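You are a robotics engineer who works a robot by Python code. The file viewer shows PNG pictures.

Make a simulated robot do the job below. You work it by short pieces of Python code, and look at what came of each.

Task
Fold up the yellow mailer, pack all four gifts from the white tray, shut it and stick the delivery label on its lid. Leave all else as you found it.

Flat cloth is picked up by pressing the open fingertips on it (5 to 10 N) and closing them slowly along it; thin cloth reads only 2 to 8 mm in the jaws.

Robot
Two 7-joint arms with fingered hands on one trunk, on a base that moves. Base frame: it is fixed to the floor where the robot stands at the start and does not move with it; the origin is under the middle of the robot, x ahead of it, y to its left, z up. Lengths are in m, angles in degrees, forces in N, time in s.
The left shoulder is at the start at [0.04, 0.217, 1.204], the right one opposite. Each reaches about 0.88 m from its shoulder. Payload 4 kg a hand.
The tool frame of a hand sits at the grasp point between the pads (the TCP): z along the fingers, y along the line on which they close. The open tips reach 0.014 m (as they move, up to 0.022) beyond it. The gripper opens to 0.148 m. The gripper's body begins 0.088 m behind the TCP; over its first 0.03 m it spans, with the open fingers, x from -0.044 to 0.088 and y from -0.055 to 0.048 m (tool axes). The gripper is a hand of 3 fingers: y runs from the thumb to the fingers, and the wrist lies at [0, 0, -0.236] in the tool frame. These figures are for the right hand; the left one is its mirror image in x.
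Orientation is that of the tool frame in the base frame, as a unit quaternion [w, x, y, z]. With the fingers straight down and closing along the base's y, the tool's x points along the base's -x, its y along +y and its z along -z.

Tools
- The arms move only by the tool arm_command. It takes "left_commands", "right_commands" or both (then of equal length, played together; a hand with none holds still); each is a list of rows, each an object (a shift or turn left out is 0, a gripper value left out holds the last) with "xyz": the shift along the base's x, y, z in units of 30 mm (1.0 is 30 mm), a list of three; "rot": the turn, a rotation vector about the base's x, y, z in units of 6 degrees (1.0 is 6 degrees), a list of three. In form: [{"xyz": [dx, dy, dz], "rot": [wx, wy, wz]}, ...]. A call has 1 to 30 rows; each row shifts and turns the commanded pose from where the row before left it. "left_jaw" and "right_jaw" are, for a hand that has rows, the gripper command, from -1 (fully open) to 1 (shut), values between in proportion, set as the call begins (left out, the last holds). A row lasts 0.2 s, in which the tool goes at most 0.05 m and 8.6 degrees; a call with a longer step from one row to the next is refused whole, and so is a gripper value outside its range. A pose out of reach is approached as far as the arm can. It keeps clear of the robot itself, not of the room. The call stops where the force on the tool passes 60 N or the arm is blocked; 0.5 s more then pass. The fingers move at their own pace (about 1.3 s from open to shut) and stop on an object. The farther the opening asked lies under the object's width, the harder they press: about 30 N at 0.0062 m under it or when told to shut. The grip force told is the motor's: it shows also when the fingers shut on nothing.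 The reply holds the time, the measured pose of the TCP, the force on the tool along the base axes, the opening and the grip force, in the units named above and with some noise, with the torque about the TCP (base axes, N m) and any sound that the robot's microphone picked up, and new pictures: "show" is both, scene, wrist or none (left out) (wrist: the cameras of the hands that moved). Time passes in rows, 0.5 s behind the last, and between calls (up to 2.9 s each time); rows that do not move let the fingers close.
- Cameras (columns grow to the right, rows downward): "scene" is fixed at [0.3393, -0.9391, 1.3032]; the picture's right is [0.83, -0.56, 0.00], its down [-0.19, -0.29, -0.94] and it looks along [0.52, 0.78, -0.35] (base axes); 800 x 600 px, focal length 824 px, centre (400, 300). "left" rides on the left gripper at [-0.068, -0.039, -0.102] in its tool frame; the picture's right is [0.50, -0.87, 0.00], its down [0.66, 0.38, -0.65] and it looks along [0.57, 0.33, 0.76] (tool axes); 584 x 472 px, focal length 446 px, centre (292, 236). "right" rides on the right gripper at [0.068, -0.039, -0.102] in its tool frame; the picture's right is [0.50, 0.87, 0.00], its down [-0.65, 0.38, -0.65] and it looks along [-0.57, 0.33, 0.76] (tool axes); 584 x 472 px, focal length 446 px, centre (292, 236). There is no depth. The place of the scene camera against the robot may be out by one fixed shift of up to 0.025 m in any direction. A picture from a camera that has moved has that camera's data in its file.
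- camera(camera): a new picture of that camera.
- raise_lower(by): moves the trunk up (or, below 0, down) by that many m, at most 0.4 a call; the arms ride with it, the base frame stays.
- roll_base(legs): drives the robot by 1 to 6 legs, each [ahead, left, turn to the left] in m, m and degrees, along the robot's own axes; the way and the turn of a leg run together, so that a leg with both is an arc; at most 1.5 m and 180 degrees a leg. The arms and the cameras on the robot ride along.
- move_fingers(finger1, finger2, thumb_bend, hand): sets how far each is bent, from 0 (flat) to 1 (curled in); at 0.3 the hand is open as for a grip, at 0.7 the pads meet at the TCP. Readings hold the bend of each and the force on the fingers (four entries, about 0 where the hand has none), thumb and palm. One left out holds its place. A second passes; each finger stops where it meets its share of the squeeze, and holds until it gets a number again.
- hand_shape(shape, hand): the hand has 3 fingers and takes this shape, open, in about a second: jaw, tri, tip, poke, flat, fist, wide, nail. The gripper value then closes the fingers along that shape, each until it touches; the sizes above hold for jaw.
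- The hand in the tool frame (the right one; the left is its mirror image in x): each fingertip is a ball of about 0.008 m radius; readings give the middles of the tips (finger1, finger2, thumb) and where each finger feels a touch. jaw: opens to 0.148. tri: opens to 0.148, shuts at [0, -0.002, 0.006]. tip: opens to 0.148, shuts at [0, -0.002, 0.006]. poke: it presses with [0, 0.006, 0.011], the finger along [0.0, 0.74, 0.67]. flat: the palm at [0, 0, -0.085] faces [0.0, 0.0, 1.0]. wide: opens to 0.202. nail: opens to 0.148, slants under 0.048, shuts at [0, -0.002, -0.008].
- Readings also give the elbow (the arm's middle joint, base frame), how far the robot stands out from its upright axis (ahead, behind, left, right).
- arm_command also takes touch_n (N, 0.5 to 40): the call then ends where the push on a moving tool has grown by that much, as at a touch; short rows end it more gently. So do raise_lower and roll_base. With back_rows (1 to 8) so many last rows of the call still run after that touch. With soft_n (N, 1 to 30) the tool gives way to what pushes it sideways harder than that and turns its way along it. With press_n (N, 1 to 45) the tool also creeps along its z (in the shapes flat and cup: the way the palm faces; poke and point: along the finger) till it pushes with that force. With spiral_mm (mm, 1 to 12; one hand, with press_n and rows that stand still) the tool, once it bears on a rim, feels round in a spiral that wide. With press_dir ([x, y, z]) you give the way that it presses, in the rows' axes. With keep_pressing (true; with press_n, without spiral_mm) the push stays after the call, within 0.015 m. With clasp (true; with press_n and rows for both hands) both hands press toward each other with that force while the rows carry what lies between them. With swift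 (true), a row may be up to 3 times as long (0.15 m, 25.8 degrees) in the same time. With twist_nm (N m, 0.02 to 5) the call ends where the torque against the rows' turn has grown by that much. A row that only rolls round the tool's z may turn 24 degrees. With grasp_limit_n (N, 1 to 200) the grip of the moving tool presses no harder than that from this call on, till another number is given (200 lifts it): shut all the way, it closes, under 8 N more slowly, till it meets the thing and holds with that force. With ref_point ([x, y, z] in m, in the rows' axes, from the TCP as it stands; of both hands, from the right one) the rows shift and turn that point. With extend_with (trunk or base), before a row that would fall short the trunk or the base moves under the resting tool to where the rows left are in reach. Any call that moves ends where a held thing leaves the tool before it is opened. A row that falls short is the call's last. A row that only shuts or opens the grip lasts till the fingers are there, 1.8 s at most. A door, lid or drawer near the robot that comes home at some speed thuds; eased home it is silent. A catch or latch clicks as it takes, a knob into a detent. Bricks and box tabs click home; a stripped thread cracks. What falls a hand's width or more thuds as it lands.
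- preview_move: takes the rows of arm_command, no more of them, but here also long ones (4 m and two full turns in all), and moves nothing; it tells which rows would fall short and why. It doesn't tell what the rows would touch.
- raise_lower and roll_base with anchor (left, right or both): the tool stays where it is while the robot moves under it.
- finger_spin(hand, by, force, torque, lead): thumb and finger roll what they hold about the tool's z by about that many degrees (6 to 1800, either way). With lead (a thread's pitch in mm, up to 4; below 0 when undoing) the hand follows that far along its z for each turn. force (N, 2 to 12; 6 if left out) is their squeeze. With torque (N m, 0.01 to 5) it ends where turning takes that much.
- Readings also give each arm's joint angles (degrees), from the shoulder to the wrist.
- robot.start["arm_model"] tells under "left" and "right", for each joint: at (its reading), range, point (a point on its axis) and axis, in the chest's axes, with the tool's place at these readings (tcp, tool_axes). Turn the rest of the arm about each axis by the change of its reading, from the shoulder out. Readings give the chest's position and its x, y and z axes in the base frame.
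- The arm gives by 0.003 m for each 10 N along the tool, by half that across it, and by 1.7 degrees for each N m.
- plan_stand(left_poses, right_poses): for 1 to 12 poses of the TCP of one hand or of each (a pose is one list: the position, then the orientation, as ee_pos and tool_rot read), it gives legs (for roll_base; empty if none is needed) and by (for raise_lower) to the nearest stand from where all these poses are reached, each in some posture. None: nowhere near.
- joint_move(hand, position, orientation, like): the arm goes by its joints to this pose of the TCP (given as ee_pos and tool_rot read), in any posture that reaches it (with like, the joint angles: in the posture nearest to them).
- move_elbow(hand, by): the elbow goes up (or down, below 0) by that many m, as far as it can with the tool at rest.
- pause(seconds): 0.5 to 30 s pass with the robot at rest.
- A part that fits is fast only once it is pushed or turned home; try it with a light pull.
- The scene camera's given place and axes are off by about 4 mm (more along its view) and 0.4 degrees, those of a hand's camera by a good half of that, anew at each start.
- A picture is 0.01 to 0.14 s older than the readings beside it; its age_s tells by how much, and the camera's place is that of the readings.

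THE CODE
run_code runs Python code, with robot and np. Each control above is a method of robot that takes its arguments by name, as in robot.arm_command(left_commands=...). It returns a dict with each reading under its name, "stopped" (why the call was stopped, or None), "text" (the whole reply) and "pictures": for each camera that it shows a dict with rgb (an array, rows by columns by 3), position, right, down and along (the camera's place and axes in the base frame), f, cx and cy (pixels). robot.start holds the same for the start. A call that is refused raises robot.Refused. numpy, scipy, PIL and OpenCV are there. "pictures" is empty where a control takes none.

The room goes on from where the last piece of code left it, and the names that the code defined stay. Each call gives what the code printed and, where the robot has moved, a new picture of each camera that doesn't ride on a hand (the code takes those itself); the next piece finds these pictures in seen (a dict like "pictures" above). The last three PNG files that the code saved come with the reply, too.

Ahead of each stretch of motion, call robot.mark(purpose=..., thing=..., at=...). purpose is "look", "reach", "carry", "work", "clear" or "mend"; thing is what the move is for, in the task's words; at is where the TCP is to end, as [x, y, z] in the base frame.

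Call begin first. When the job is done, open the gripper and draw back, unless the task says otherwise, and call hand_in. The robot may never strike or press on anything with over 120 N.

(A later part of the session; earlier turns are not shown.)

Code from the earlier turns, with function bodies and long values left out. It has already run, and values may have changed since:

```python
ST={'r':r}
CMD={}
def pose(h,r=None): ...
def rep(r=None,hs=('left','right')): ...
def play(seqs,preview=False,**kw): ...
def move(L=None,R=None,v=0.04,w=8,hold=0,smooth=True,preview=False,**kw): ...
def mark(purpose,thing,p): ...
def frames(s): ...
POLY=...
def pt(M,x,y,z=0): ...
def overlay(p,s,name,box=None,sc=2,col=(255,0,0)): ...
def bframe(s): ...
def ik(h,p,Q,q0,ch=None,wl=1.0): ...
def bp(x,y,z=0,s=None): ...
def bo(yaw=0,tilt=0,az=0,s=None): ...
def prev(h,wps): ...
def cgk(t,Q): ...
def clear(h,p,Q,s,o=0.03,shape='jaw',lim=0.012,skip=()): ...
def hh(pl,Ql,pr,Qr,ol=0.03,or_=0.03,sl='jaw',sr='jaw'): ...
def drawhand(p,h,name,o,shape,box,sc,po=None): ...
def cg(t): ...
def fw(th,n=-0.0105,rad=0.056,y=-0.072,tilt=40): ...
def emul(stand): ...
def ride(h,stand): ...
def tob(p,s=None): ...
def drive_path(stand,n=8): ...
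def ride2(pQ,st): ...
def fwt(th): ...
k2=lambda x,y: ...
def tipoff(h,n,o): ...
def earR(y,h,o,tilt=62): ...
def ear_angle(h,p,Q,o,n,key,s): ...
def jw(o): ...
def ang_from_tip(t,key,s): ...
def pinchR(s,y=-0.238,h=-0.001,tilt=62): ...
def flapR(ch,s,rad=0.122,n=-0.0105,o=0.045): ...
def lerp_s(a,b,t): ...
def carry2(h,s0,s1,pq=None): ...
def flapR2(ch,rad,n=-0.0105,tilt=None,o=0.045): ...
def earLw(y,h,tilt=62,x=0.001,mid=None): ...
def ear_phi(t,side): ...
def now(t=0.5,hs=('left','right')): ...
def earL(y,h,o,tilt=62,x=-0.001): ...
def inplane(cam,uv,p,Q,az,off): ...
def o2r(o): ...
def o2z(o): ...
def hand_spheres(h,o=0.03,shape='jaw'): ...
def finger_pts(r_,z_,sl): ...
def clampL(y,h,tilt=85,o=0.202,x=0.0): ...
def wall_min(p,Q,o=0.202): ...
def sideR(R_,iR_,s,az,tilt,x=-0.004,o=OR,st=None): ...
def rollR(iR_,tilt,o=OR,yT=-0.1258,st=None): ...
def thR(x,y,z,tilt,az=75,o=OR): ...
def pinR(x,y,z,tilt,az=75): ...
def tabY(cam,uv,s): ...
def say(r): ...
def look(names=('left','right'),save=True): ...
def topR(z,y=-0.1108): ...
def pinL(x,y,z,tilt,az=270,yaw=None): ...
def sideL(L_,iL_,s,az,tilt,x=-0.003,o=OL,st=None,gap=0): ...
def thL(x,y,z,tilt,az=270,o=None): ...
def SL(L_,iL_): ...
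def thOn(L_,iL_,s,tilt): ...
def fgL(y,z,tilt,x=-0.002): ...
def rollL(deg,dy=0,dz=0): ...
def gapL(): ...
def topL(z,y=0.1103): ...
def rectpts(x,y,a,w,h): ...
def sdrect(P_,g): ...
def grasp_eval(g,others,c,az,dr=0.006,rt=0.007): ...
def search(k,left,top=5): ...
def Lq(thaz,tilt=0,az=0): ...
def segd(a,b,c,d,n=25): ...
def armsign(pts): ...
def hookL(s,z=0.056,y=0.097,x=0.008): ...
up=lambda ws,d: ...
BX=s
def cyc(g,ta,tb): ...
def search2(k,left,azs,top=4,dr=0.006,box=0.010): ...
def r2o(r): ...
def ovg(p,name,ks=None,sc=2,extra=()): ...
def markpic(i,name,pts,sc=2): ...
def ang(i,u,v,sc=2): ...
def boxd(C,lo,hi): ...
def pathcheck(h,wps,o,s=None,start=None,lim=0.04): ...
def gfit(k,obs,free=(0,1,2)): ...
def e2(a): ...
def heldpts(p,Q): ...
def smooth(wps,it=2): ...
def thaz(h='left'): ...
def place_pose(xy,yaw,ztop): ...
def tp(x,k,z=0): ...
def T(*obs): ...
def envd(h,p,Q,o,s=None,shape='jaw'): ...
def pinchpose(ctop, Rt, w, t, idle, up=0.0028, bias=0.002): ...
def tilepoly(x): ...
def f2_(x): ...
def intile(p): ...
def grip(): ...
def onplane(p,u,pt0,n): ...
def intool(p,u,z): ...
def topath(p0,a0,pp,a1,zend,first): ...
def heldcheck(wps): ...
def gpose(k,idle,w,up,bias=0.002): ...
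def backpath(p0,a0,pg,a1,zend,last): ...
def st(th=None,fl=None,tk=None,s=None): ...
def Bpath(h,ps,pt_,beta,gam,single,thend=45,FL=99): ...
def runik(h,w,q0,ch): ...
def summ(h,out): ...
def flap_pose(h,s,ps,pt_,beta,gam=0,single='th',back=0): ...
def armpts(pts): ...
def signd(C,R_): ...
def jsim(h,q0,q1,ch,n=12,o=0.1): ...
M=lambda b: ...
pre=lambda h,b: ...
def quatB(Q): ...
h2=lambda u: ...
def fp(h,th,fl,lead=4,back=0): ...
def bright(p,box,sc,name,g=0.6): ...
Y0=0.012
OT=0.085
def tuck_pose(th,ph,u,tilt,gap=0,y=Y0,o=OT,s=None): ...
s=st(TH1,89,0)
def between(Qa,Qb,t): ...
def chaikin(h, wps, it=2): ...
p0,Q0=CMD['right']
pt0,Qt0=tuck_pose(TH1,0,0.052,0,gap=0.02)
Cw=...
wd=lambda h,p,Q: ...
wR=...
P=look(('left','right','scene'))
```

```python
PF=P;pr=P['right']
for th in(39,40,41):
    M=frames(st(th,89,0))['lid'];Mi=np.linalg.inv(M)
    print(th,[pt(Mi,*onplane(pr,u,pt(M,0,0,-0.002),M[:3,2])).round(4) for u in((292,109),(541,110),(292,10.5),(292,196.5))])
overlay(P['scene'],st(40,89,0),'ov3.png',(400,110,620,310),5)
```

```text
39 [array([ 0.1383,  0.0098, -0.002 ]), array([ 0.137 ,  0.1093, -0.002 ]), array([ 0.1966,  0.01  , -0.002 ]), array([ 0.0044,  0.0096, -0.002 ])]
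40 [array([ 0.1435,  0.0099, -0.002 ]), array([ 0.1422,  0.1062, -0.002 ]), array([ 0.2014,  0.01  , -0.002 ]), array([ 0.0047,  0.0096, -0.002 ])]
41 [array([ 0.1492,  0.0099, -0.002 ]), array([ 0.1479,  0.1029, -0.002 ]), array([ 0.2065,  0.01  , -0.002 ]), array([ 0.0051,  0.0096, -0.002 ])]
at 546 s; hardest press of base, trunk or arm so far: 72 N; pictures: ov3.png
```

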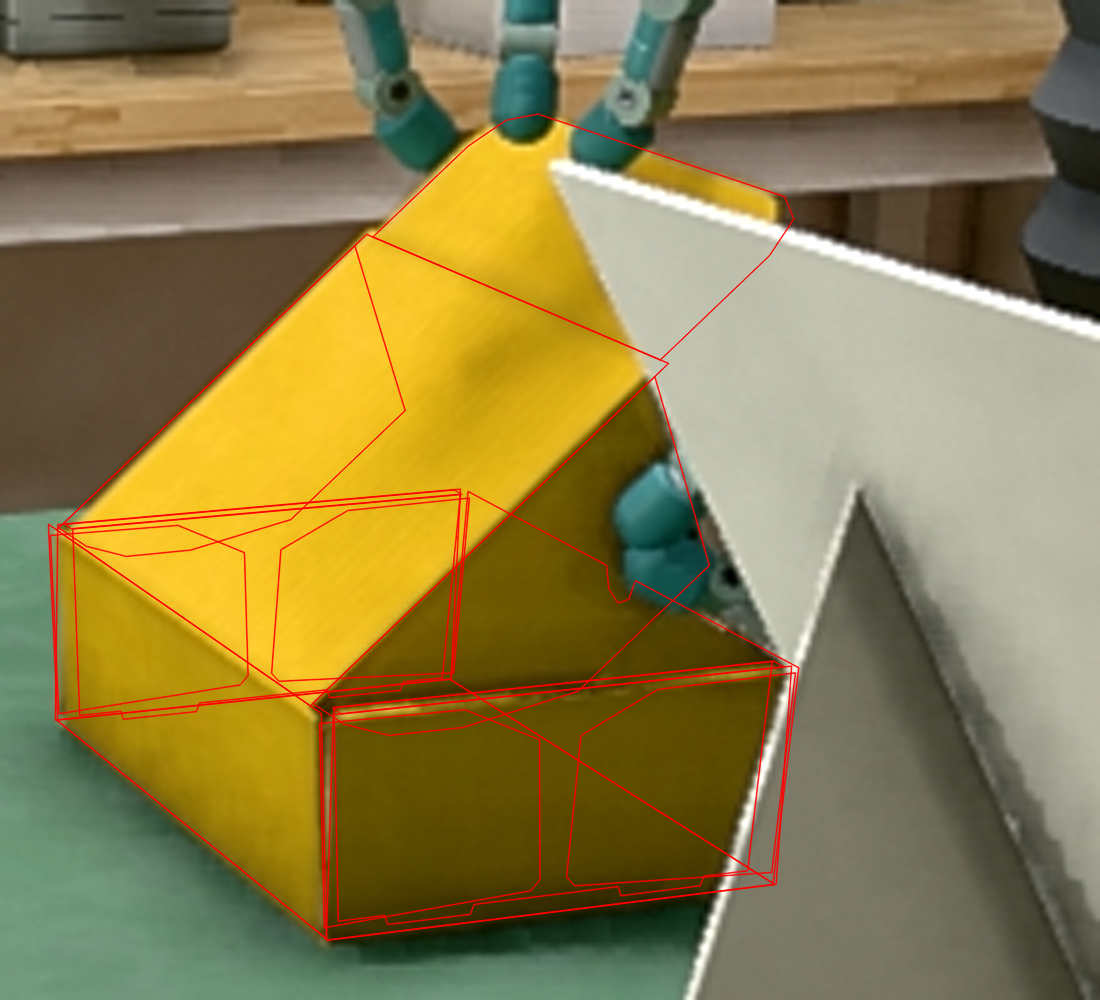

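```python
POLY['tuck']=[[0,-0.101],[0.04,-0.101],[0.053,-0.095],[0.059,-0.081],[0.059,0.081],[0.053,0.095],[0.04,0.101],[0,0.101]]
def tuck_pose(th,ph,u,tilt,gap=0,y=Y0,o=OT,s=None):
    M=frames(st(th,89,ph,s))['tuck'];c=pt(M,u,y,-0.010-gap);Q=bo(-30,tilt,0,s);r_=o2r(o)
    return c-Q@np.array([0.433*r_,-0.25*r_,0.006])+[0,0.002,0],Q
seq=[tuck_pose(40,0,0.047,0,gap=g) for g in(0.018,0.012,0.005,0)]+[tuck_pose(40-ph/60,ph,0.047-0.003*ph/60,ph/5) for ph in(6,14,23,32,41,50,57,61)]
mark('work','tuck flap of the mailer',seq[-1][0])
play({'right':seq},right_jaw=jw(OT));rep()
P=look(('left','right','scene'));s=st(39,89,60);overlay(P['right'],s,'ov2.png');overlay(P['left'],s,'ov.png');overlay(P['scene'],s,'ov3.png',(400,110,620,310),5)
```

```text
L p [0.0622 0.5062 0.9936] z [ 0.99 -0.05 -0.12] y [ 0.08 -0.49  0.87] F [ 0.5 -1.  -7.8] M [ 0.   -0.05 -0.08] open 0.0006 grip 29.7 wide [0.69, 0.72, 0.7] ff [29.2, 0.1, 0.0, 0.0, 0.1, 0.0]
   tips [[0.0673, 0.4972, 0.9909], [0.0681, 0.5084, 0.9969], [0.0665, 0.5085, 0.9877]] elbow [-0.086  0.758  1.126] q [58.3, 25.8, -125.2, 124.7, 12.4, -139.1, 134.3]
R p [0.0398 0.4118 1.0485] z [ 0.21  0.02 -0.98] y [0.49 0.87 0.12] F [0.9 0.1 7.4] M [ 0.37  0.1  -0.01] open 0.0852 grip 0.0 wide [0.47, 0.47, 0.47] ff [7.5, 0.0, 0.0, 0.1, 0.0, 0.0]
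   tips [[0.0168, 0.4559, 1.0386], [0.0915, 0.4118, 1.0533], [0.0169, 0.3684, 1.037]] elbow [0.004 0.19  1.455] q [114.7, 4.5, -126.4, 116.3, 102.4, -61.8, 68.8]
t | 549.1 | chest | [-0.381  0.393  1.318] | left_touch: [[-0.0056, 0.0017, 0.0063], -, -] | right_touch: [[0.0413, 0.0317, 0.015], -, -] | right joints allow a turn about the tool's z of: [110.0, -250.0] | hardest press of base, trunk or arm so far: 72 N
at 549 s; hardest press of base, trunk or arm so far: 72 N; pictures: scene, ov2.png, ov.png, ov3.png
```

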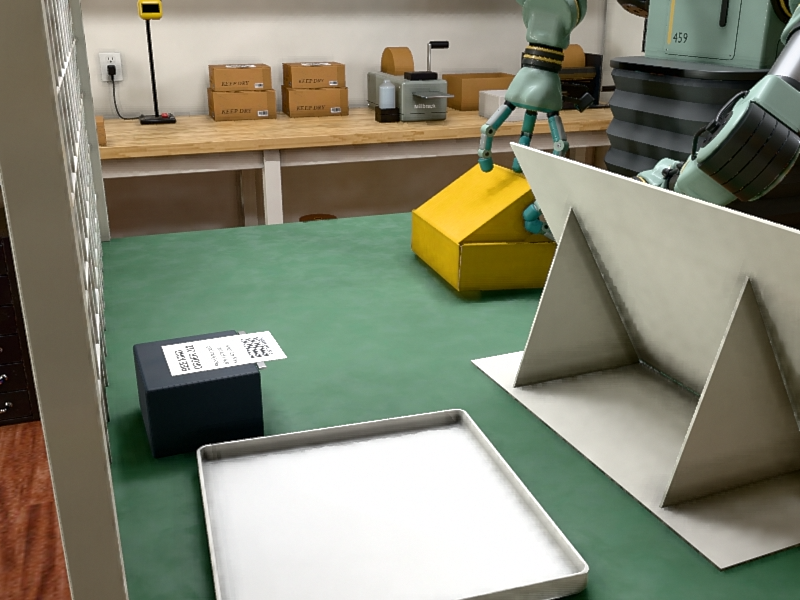

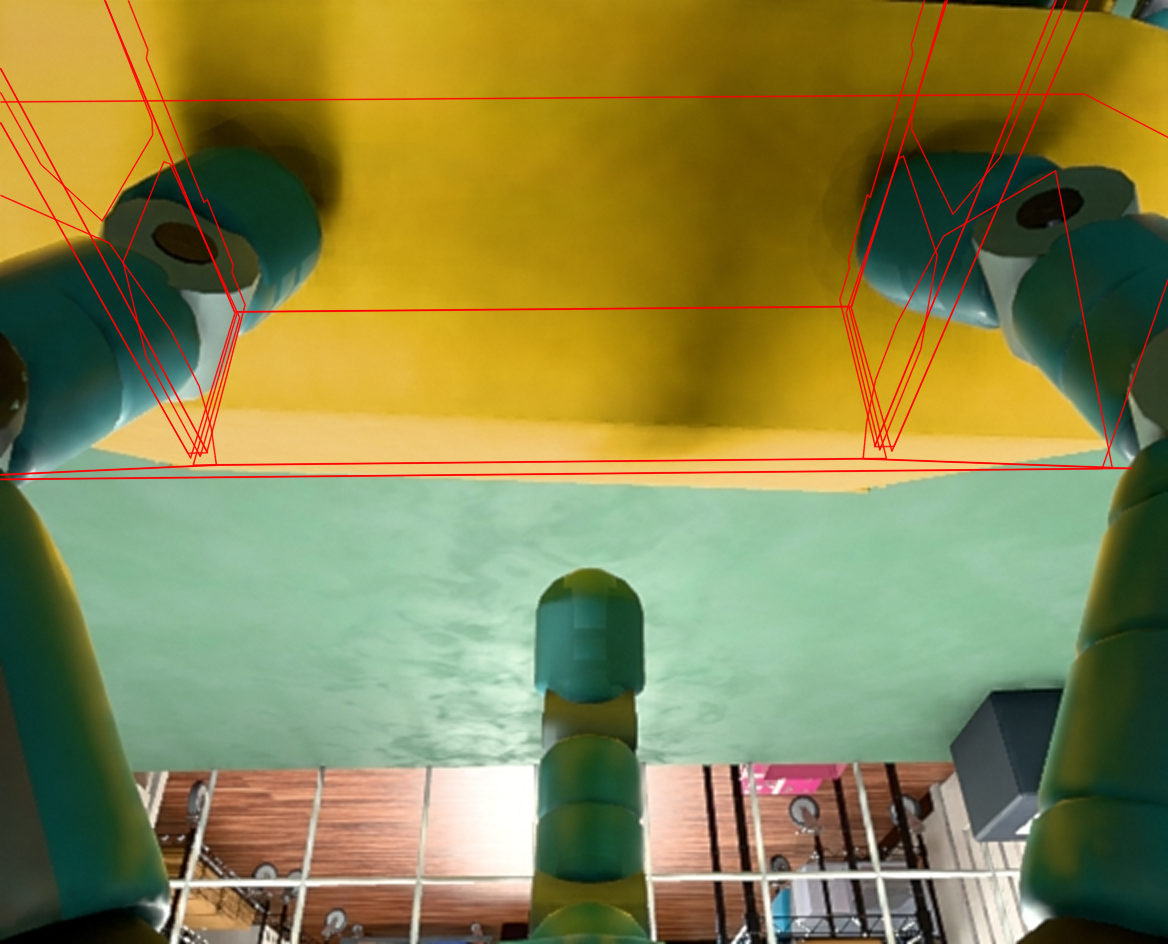

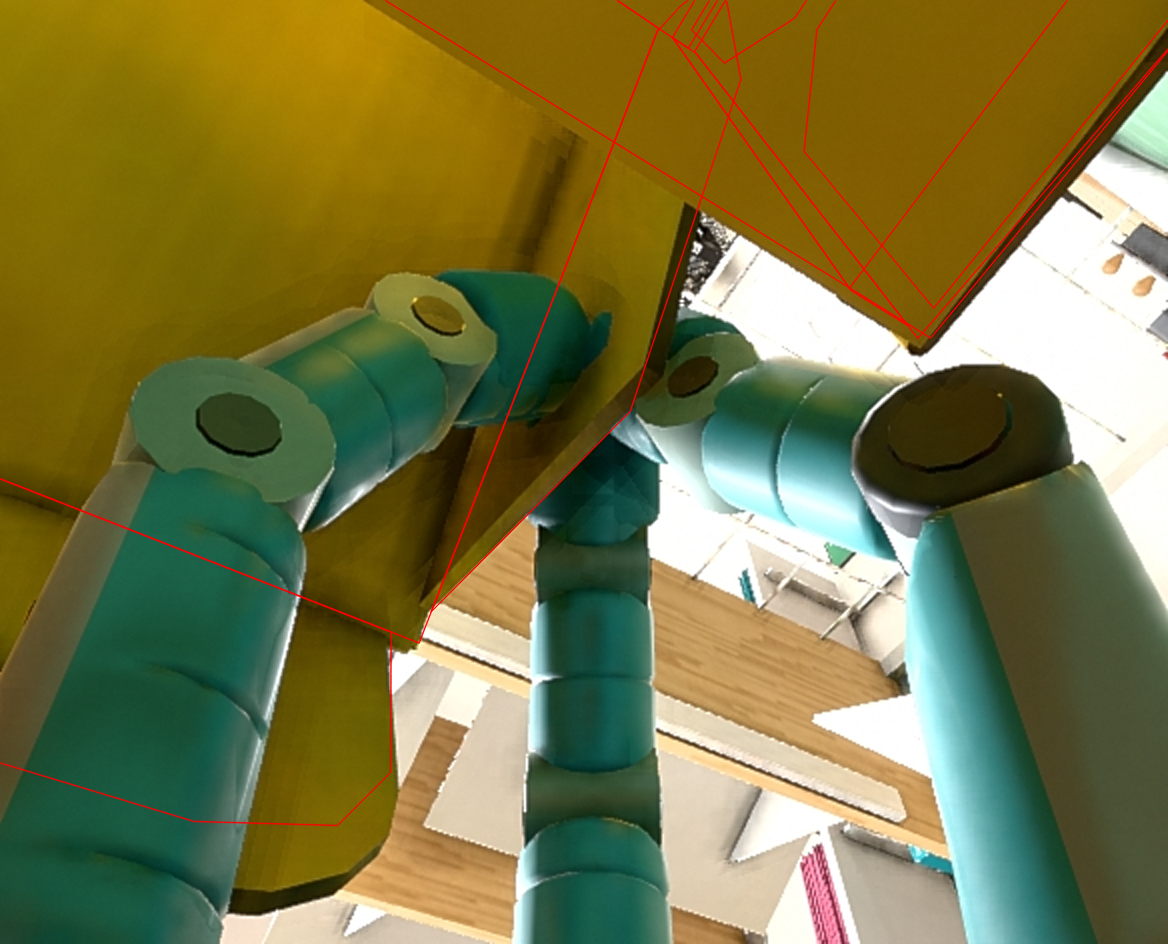

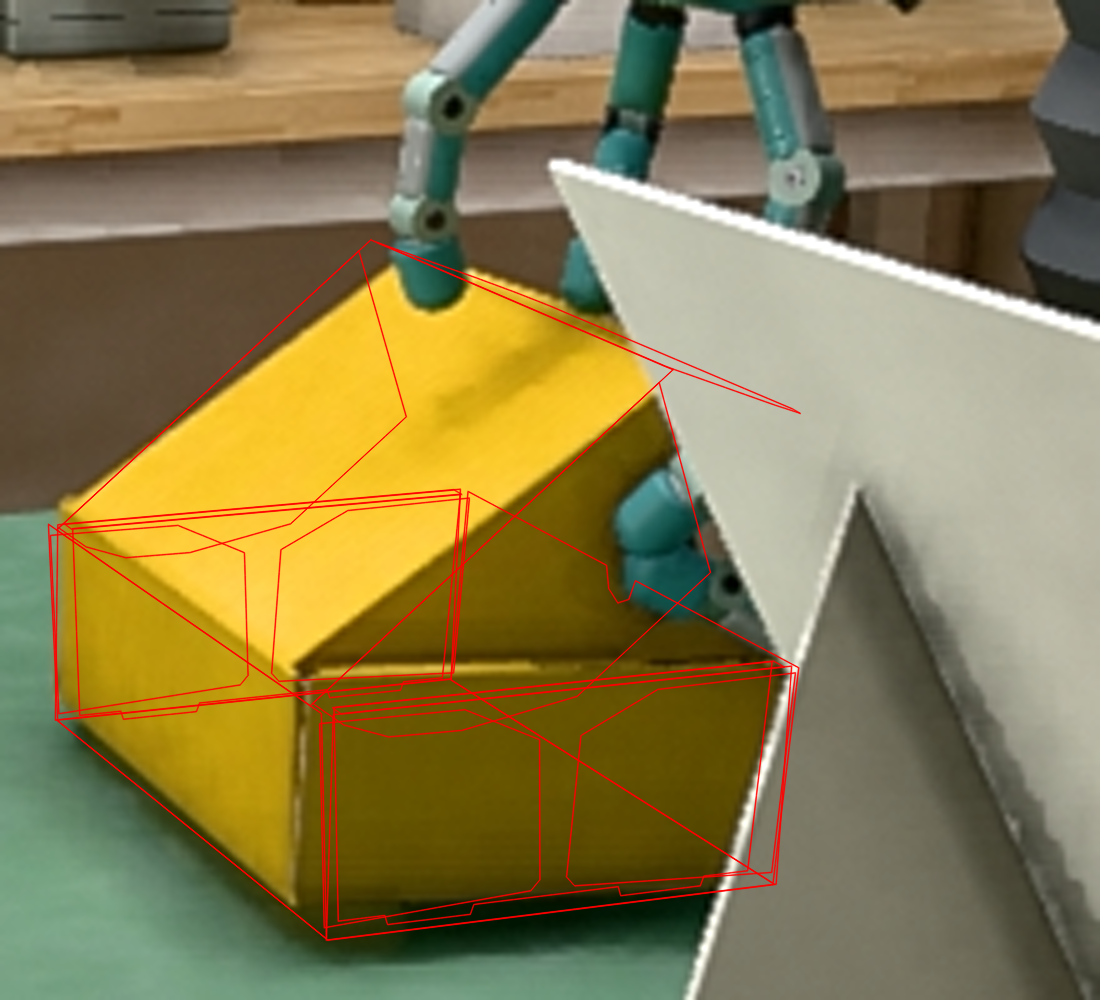

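```python
pT,QT=tuck_pose(39,69,0.033,20);p0,Q0=CMD['right'];print(pT-p0,clear('right',pT,QT,st(39,89,69),OT,lim=0.008),hh(*pose('left'),pT,QT,0.006,OT),clear('left',*pose('left'),st(39,89,69),0.006,lim=0.012,skip=('dL','lid')))
r_=o2r(OT);mid=np.array([0.433*r_,-0.25*r_,0.006]);print('ball now',p0+Q0@mid,'->',pT+QT@mid)
mark('work','tuck flap of the mailer',pT)
move(R=[(pT,QT)],v=0.003,w=2.5);rep()
P=look(('left','right','scene'));s=st(39,89,69);overlay(P['right'],s,'ov2.png');overlay(P['left'],s,'ov.png');overlay(P['scene'],s,'ov3.png',(400,110,620,310),5)
```

```text
[0.0092 0.     0.0024] tuck-f1tip:0 tuck-thtip:0 tuck-f10:3 tuck-th0:3 f12-f1tip:20 tuck-f12:4 L-th1:8 sL-th1:9 L-th2:9 sL-th2:10 sL-th0:12
ball now [0.0162 0.4108 1.0345] -> [0.0272 0.4108 1.0339]
L p [0.0635 0.5076 0.9936] z [ 0.99 -0.04 -0.12] y [ 0.08 -0.49  0.87] F [ 2.6  2.1 -5.4] M [0.03 0.02 0.01] open 0.0006 grip 30.0 wide [0.69, 0.72, 0.7] ff [27.6, 0.0, 0.1, 0.0, 0.0, 0.1]
   tips [[0.0686, 0.4985, 0.9909], [0.0694, 0.5097, 0.9969], [0.0678, 0.5099, 0.9877]] elbow [-0.085  0.762  1.128] q [58.4, 25.8, -125.0, 124.7, 12.6, -139.0, 134.3]
R p [0.0479 0.4128 1.0504] z [ 0.34  0.01 -0.94] y [0.47 0.87 0.18] F [-3.2 -2.5  7.2] M [0.23 0.15 0.17] open 0.0854 grip 0.0 wide [0.47, 0.47, 0.47] ff [6.9, 0.0, 0.0, 0.0, 0.0, 0.0]
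   tips [[0.0246, 0.4558, 1.0359], [0.0985, 0.4128, 1.0621], [0.0268, 0.3694, 1.036]] elbow [-0.001  0.205  1.463] q [116.0, 2.0, -128.3, 120.3, 91.8, -63.9, 81.3]
t | 550.8 | chest | [-0.381  0.393  1.318] | left_touch: [[-0.0051, 0.0007, 0.006], -, -] | right_touch: [[0.0441, 0.0279, 0.0149], -, -] | right joints allow a turn about the tool's z of: [90.0, -250.0] | hardest press of base, trunk or arm so far: 72 N
at 551 s; hardest press of base, trunk or arm so far: 72 N; pictures: scene, ov2.png, ov.png, ov3.png
```

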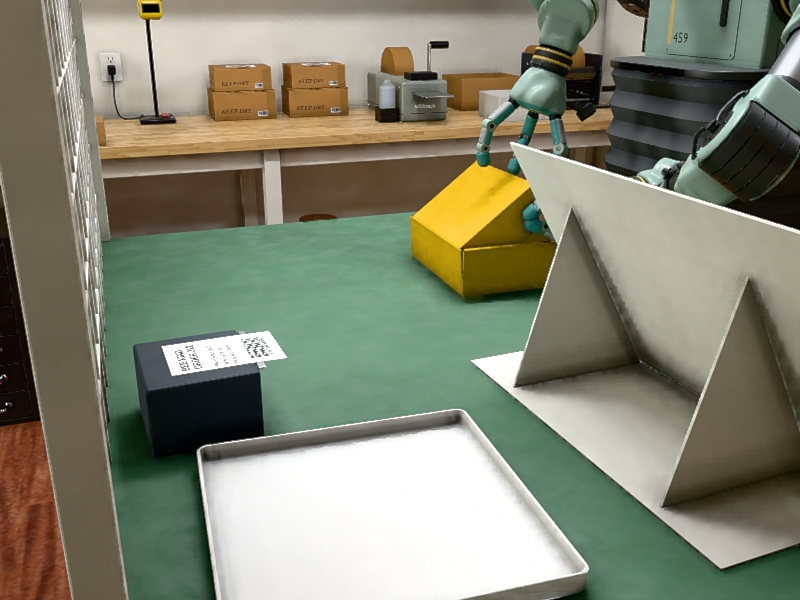

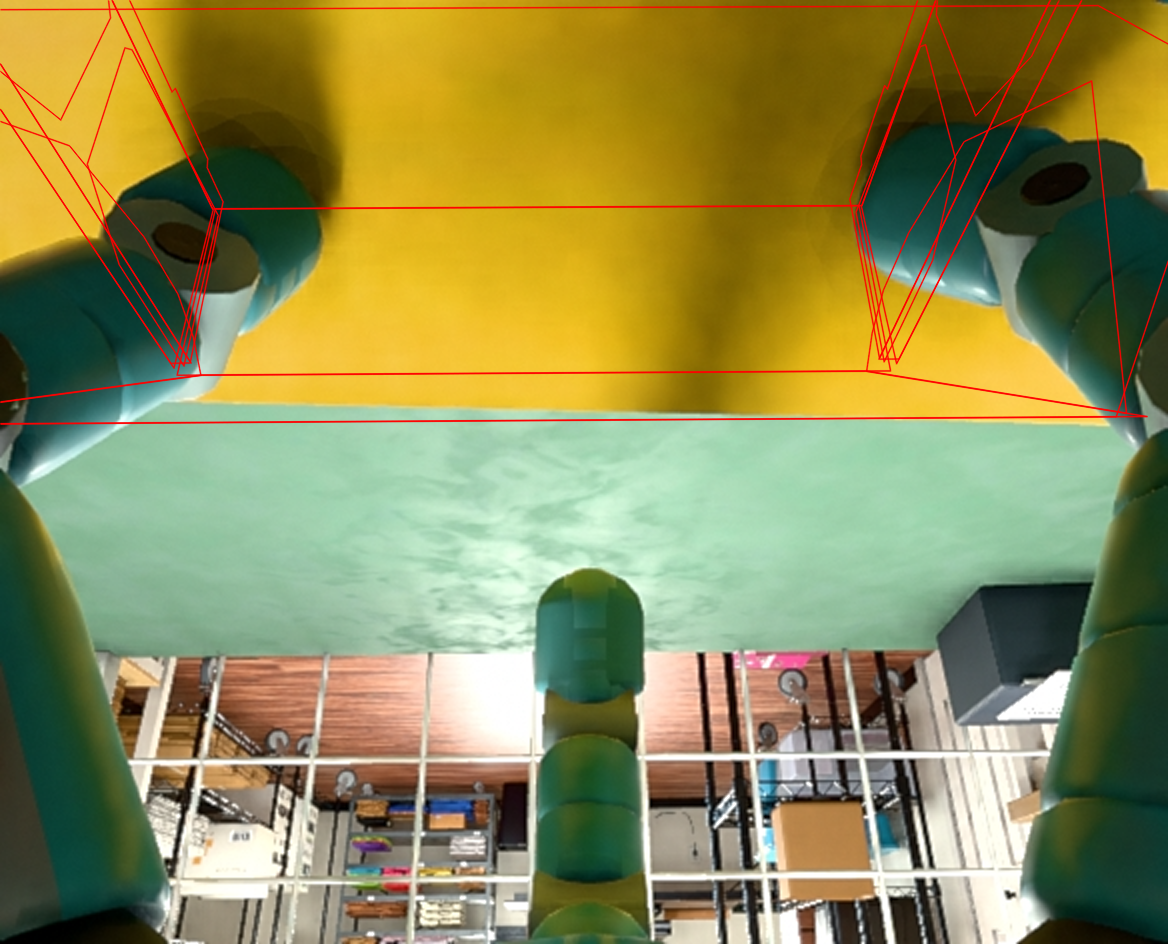

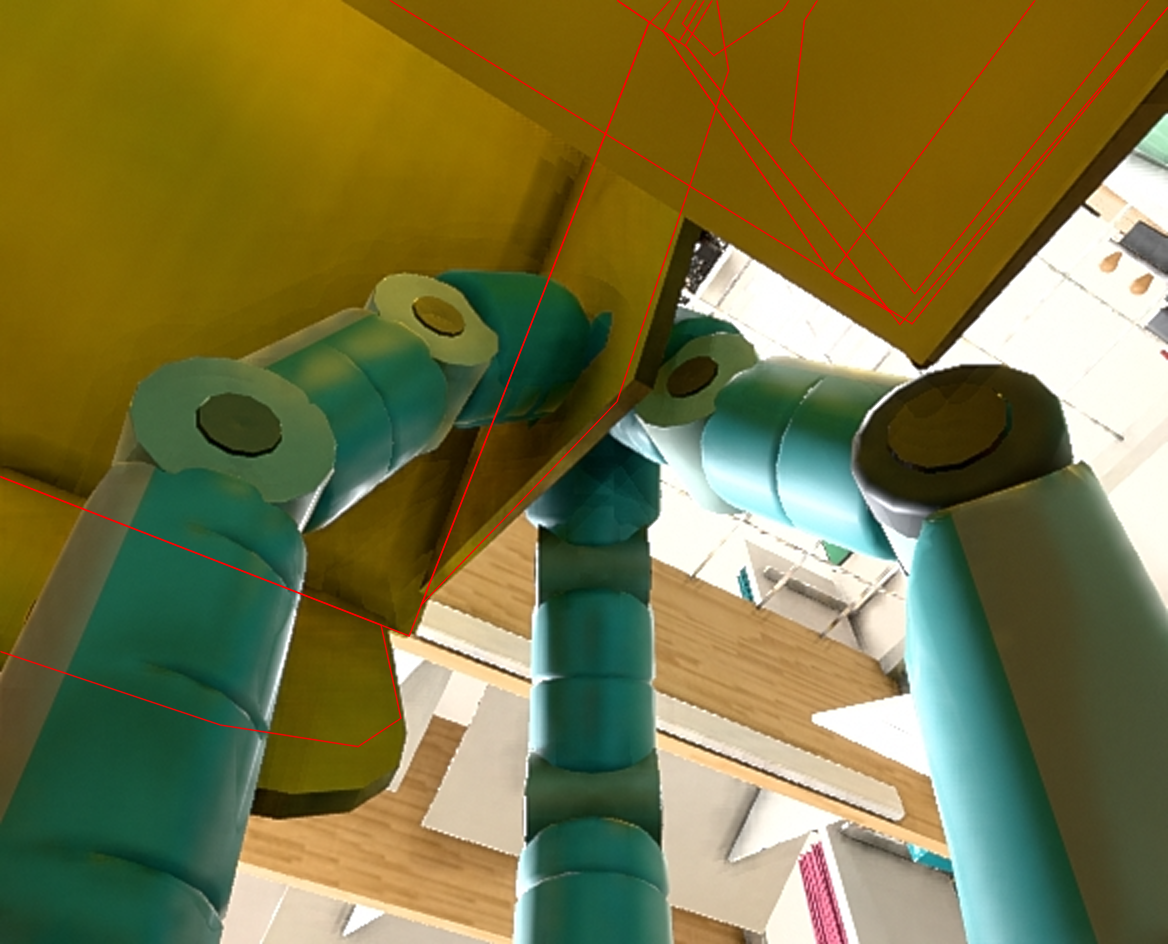

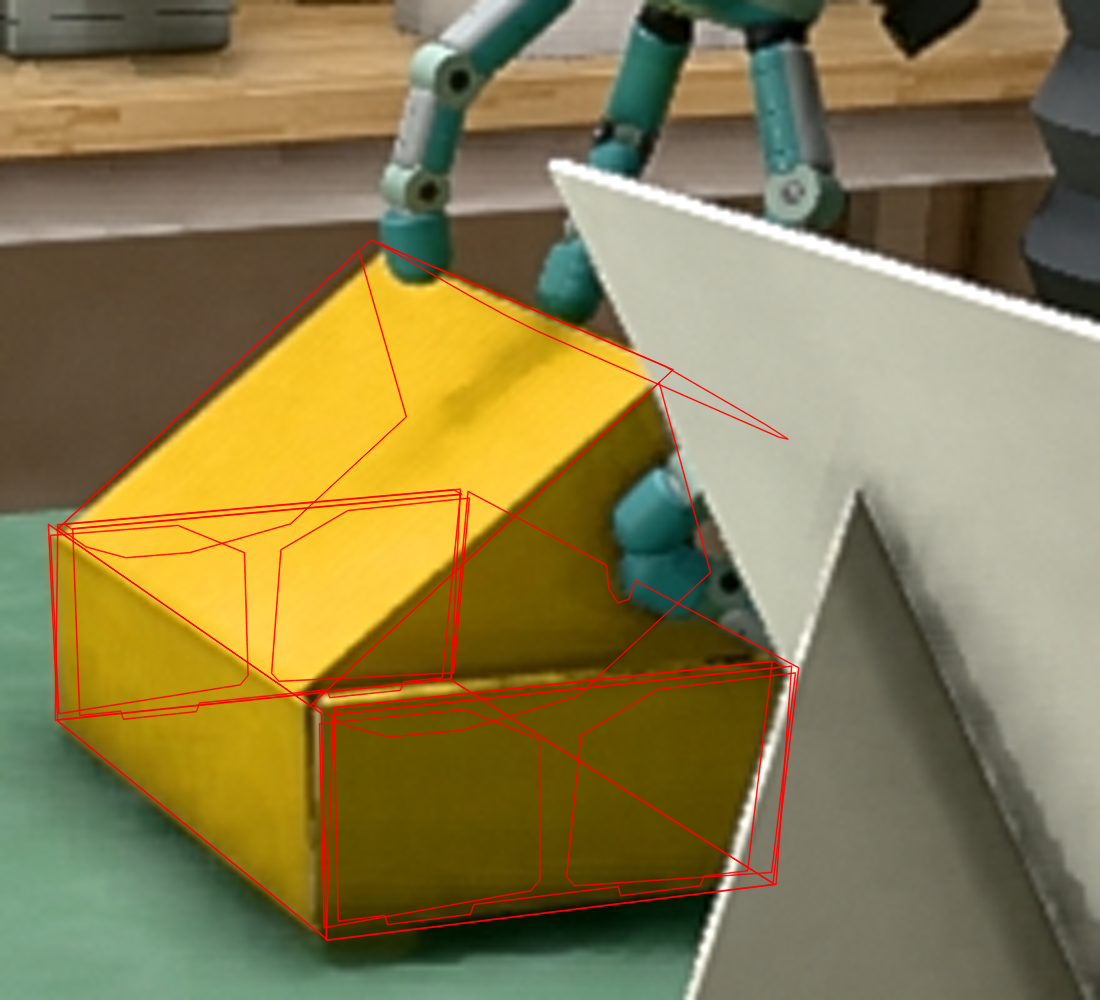

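```python
p0,Q0=CMD['right'];ball=p0+Q0@mid+[0.004,0,-0.0075];Qn=bo(-30,23,0)
pl_,Ql_=CMD['left']
move(R=[(ball-Qn@mid,Qn)],L=[(pl_+[-0.001,0,-0.003],Ql_)],v=0.003,w=2.5);rep()
P=look(('left','right','scene'));s=st(37.5,89,68);overlay(P['right'],s,'ov2.png');overlay(P['left'],s,'ov.png');overlay(P['scene'],s,'ov3.png',(400,110,620,310),5)
```

```text
L p [0.0638 0.5095 0.9901] z [ 0.99 -0.04 -0.12] y [ 0.08 -0.49  0.87] F [ 5.3 -0.  -7. ] M [ 0.14 -0.13  0.09] open 0.0006 grip 30.3 wide [0.69, 0.71, 0.7] ff [31.2, 0.0, 0.0, 0.1, 0.0, 0.0]
   tips [[0.069, 0.5005, 0.9874], [0.0697, 0.5117, 0.9934], [0.0682, 0.5119, 0.9842]] elbow [-0.094  0.765  1.12 ] q [56.7, 26.6, -123.3, 123.9, 9.4, -136.5, 131.2]
R p [0.0484 0.4109 1.0446] z [ 0.38  0.   -0.92] y [0.46 0.87 0.19] F [-7.8  0.1 12.1] M [-0.17  0.36  0.1 ] open 0.0855 grip 0.1 wide [0.46, 0.47, 0.47] ff [5.8, 0.1, 0.0, 0.0, 7.8, 0.0]
   tips [[0.0269, 0.4561, 1.0295], [0.0984, 0.4109, 1.0587], [0.0279, 0.3674, 1.0296]] elbow [-0.002  0.217  1.459] q [115.6, 0.5, -129.4, 121.2, 88.3, -65.6, 86.2]
t | 552.2 | chest | [-0.382  0.394  1.32 ] | left_touch: [[-0.0061, 0.001, 0.0062], -, -] | right_touch: [[0.044, 0.0313, 0.0148], -, [-0.0051, -0.0538, 0.0141]] | left joints allow a turn about the tool's z of: [340.0, -150.0] | right joints allow a turn about the tool's z of: [80.0, -260.0] | hardest press of base, trunk or arm so far: 72 N
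at 552 s; hardest press of base, trunk or arm so far: 72 N; pictures: scene, ov2.png, ov.png, ov3.png
```

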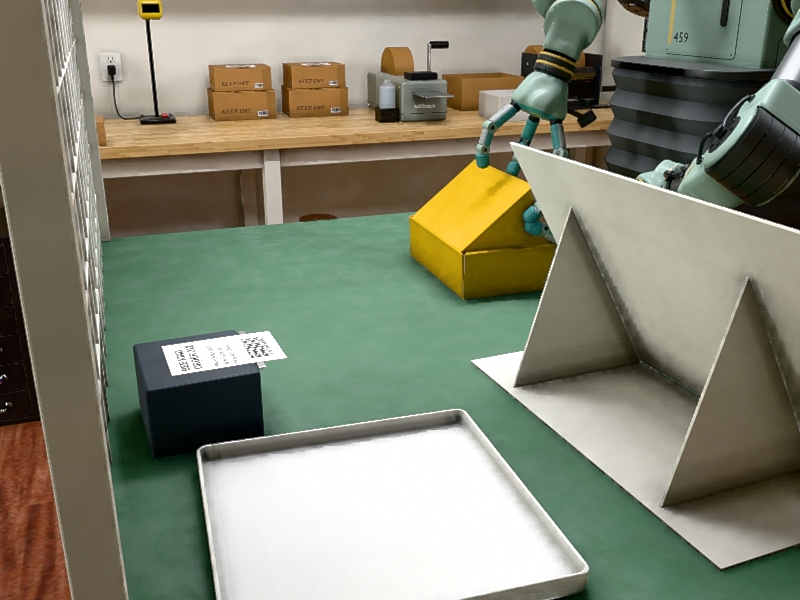

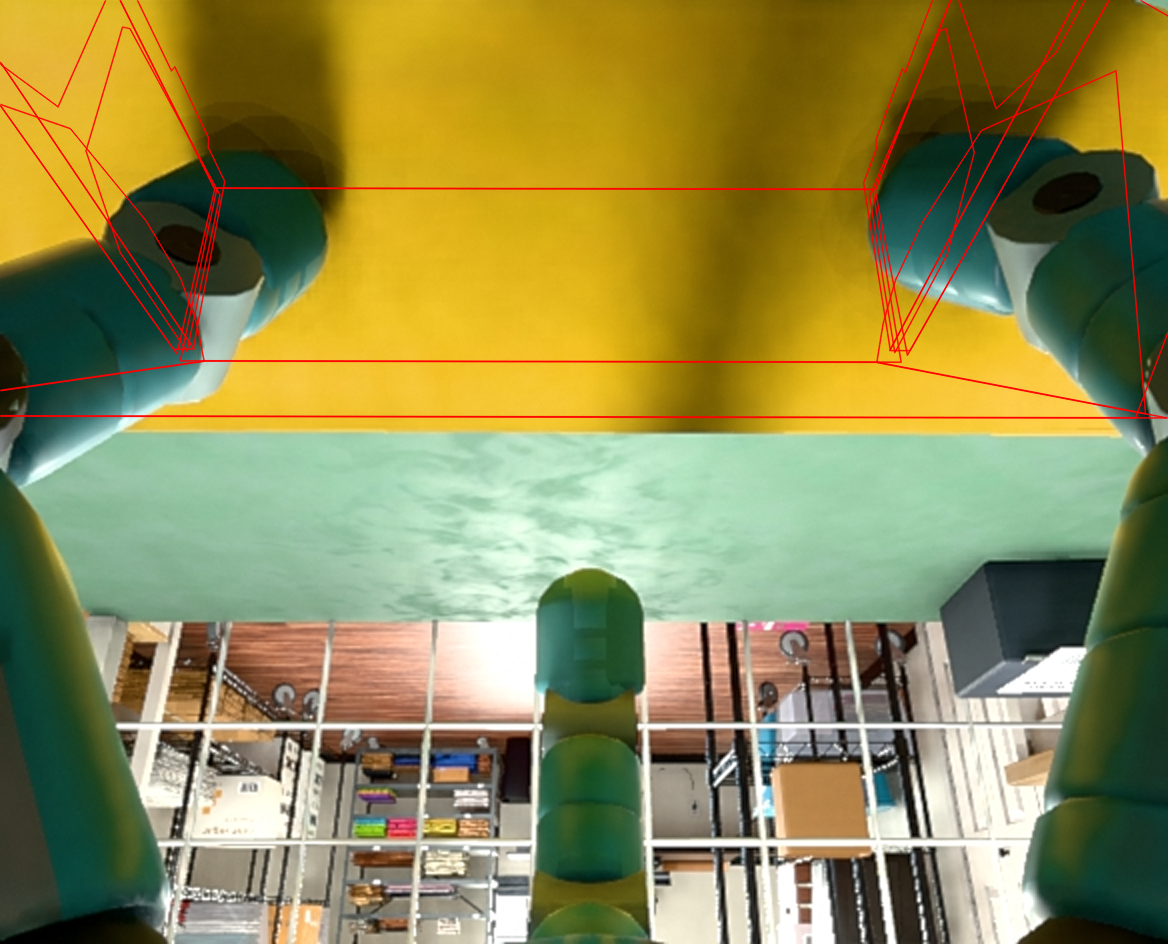

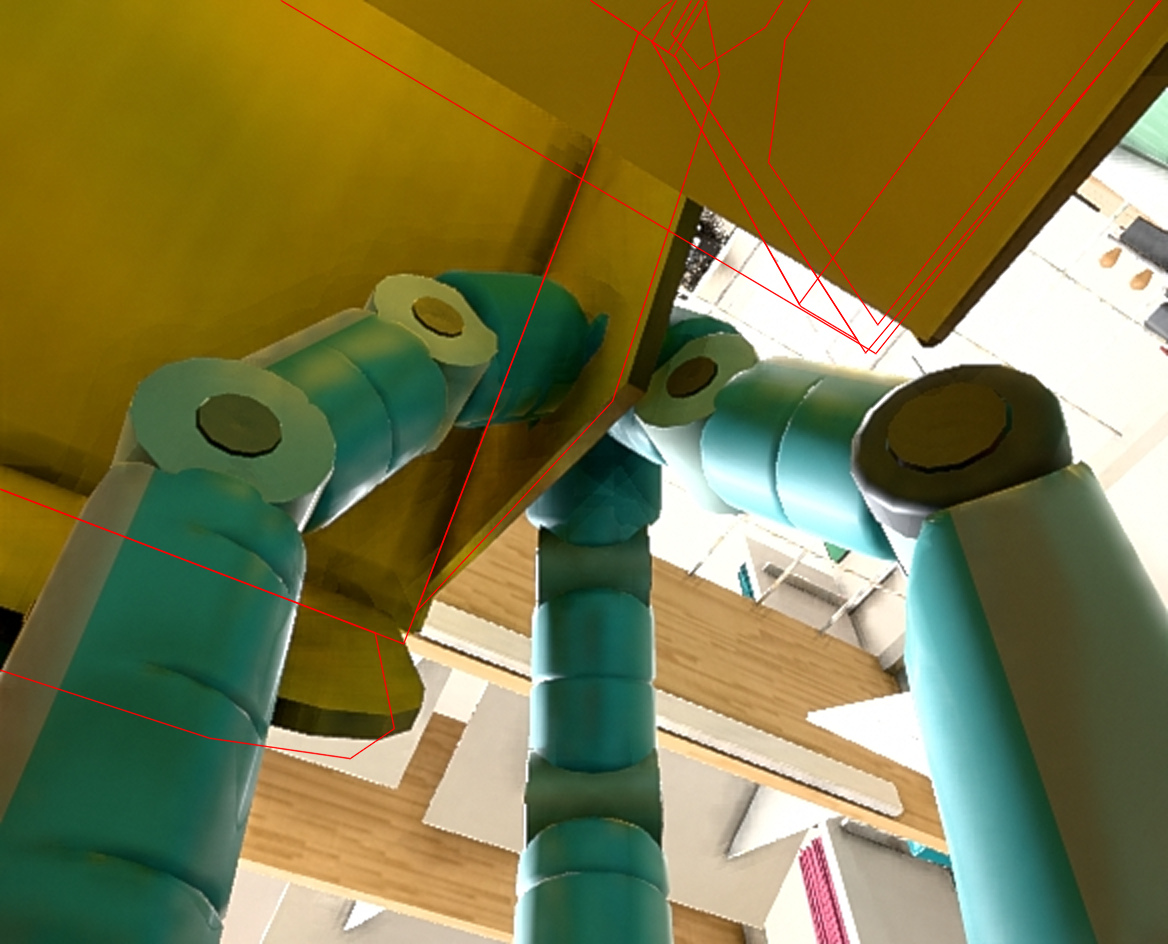

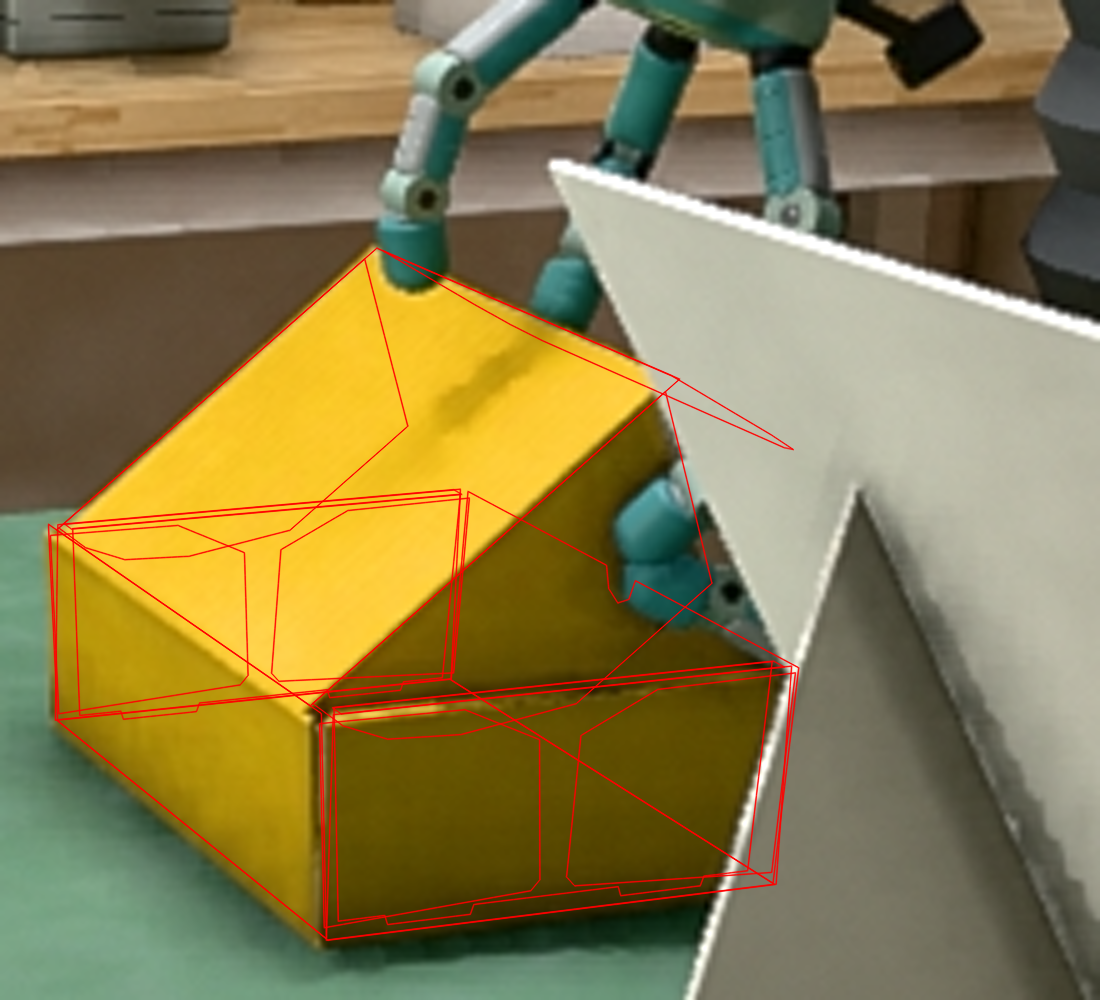

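```python
p0,Q0=CMD['right']
move(R=[(p0+[-0.0055,0,0.0085],Q0)],v=0.005);rep()
P=look(('left','right','scene'))
BX.update(x=0.0965,y=0.399)
s=st(38.5,89,57);overlay(P['right'],s,'ov2.png');overlay(P['left'],s,'ov.png');overlay(P['scene'],s,'ov3.png',(400,110,620,310),5)
OB=0.045
def back_pose(gap,y=0.012,z=0.047,lean=28,thz=180):
    Q=bframe(BX)[:3,:3]@Lq(thz,lean,270);r_=o2r(OB)
    return bp(0.078+0.009+0.015+gap,y,z)-Q@np.array([0,-r_,0.006]),Q
pl0,Ql0=CMD['left'];pb,Qb=back_pose(0.015)
wL=chaikin('left',[(pl0-Ql0[:,2]*0.05+[0,0.002,0.0],Ql0),((0.02,0.585,0.995),between(Ql0,Qb,0.05)),((0.12,0.585,1.02),between(Ql0,Qb,0.45)),((0.225,0.55,1.0),between(Ql0,Qb,0.85)),(pb+[0.005,0.04,0.025],Qb),(pb,Qb)])
q=np.array(ST['r']['left_joint angles'])
for p,Q in wL:
    q,e,pts=ik('left',p,Q,q);print(p.round(3),'%.0f'%e,q.round(0),clear('left',p,Q,s,OB,lim=0.015),'|',hh(p,Q,*pose('right'),OB,OT),'sign %.0f %.0f'%(1000*envd('left',p,Q,OB)['sign'][0],1000*signd(*armpts(pts))))
prev('left',wL+[back_pose(-0.003)])
```

```text
L p [0.0622 0.5076 0.9936] z [ 0.99 -0.04 -0.12] y [ 0.08 -0.49  0.87] F [ 2.1  0.2 -1.8] M [-0.    0.02  0.04] open 0.0006 grip 29.7 wide [0.69, 0.71, 0.7] ff [28.4, 0.0, 0.0, 0.1, 0.0, 0.1]
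   tips [[0.0676, 0.4972, 0.992], [0.0682, 0.5097, 0.9969], [0.0666, 0.5099, 0.9877]] elbow [-0.094  0.765  1.12 ] q [56.7, 26.6, -123.2, 124.3, 9.4, -136.5, 131.2]
R p [0.0447 0.4108 1.0497] z [ 0.39  0.01 -0.92] y [0.46 0.87 0.2 ] F [-3.7 -0.   3.5] M [0.13 0.13 0.15] open 0.0851 grip 0.2 wide [0.48, 0.47, 0.47] ff [4.2, 0.1, 0.0, 0.1, 0.1, 0.0]
   tips [[0.025, 0.4541, 1.0358], [0.0946, 0.4108, 1.0641], [0.0235, 0.3668, 1.0344]] elbow [-0.002  0.217  1.467] q [116.5, 0.4, -129.1, 122.5, 88.2, -65.9, 87.5]
t | 553.7 | chest | [-0.381  0.394  1.32 ] | left_touch: [[-0.0045, 0.0017, 0.0063], -, -] | right_touch: [[0.0405, 0.03, 0.015], -, -] | right joints allow a turn about the tool's z of: [80.0, -260.0] | hardest press of base, trunk or arm so far: 72 N
[0.034 0.506 0.994] 0 [  49.   29. -118.  127.    3. -135.  123.] L-th1:5 L-th0:5 sL-th0:6 sL-th1:7 sL-thtip:7 F-th1:8 eFL-th1:8 L-thtip:8 eFL-th0:9 F-th0:9 iL-th0:12 dL-thtip:12 eFL-thtip:12 iL-thtip:13 dL-f2tip:13 iL-th1:13 tuck-f11:15 | f11-f1tip:22 sign 180 195
[0.022 0.512 0.995] 0 [  45.   31. -115.  129.   -3. -132.  118.] L-th0:11 sL-th0:11 sL-thtip:12 L-thtip:12 F-th0:14 tuck-f11:15 eFL-th0:15 L-th1:15 | f11-f1tip:24 sign 181 208
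[0.017 0.522 0.996] 0 [  43.   34. -112.  130.   -7. -128.  114.] tuck-f11:15 | f11-f1tip:30 sign 175 220
[0.015 0.537 0.996] 0 [  41.   37. -110.  132.  -10. -123.  111.]  | f11-f10:38 sign 164 233
[0.017 0.556 0.996] 0 [  41.   41. -109.  133.  -12. -118.  110.]  | f11-f11:49 sign 149 247
[0.025 0.571 0.997] 0 [  41.   44. -106.  135.  -10. -113.  108.]  | f11-f11:53 sign 135 257
[0.038 0.58  1.   ] 0 [  44.   47. -102.  137.   -4. -108.  106.]  | f12-f11:53 sign 124 262
[0.058 0.585 1.004] 0 [  48.   49.  -97.  138.    8. -102.  104.]  | f12-f11:53 sign 108 257
[0.082 0.585 1.011] 0 [ 54.  49. -92. 137.  24. -96. 102.]  | f12-f11:62 sign 91 235
[0.108 0.583 1.014] 0 [ 61.  49. -89. 132.  39. -88.  98.]  | cam-f11:51 sign 79 206
[0.133 0.578 1.015] 0 [ 66.  48. -87. 124.  54. -80.  91.]  | cam-f11:44 sign 68 171
[0.159 0.572 1.013] 0 [ 70.  45. -85. 114.  68. -74.  82.]  | cam-f11:58 sign 68 131
[0.186 0.563 1.007] 0 [ 72.  41. -83. 101.  84. -71.  71.]  | cam-f11:87 sign 64 87
[0.207 0.551 1.001] 0 [ 72.  36. -81.  88.  96. -73.  63.]  | cam-f21:89 sign 52 57
[0.223 0.534 0.994] 0 [ 72.  30. -79.  76. 106. -76.  57.]  | cam-f21:90 sign 37 42
[0.234 0.514 0.985] 0 [ 72.  24. -77.  65. 111. -80.  53.]  | cam-f21:89 sign 38 43
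[0.24  0.49  0.975] 0 [ 71.  19. -76.  57. 114. -82.  51.]  | cam-f21:84 sign 51 56
[0.244 0.469 0.965] 0 [ 70.  14. -74.  49. 116. -84.  49.]  | cam-f21:83 sign 65 62
[0.247 0.452 0.957] 0 [ 70.  10. -72.  42. 116. -86.  47.]  | cam-f21:84 sign 78 72
[0.247 0.436 0.948] 0 [ 69.   6. -71.  37. 116. -86.  45.]  | cam-f21:83 sign 92 84
[0.244 0.414 0.934] 0 [ 68.   3. -70.  34. 113. -84.  44.] lid-th1:8 B-th1:8 lid-th2:13 B-th2:14 | cam-f21:82 sign 112 104
every row is in reach
left fingertips at the last pose, as now bent (base frame): [[1.002, 0.068, 0.933], [1.001, 0.056, 0.928], [1.01, 0.058, 0.93]]
at 554 s; hardest press of base, trunk or arm so far: 72 N; pictures: scene, ov2.png, ov.png, ov3.png
```

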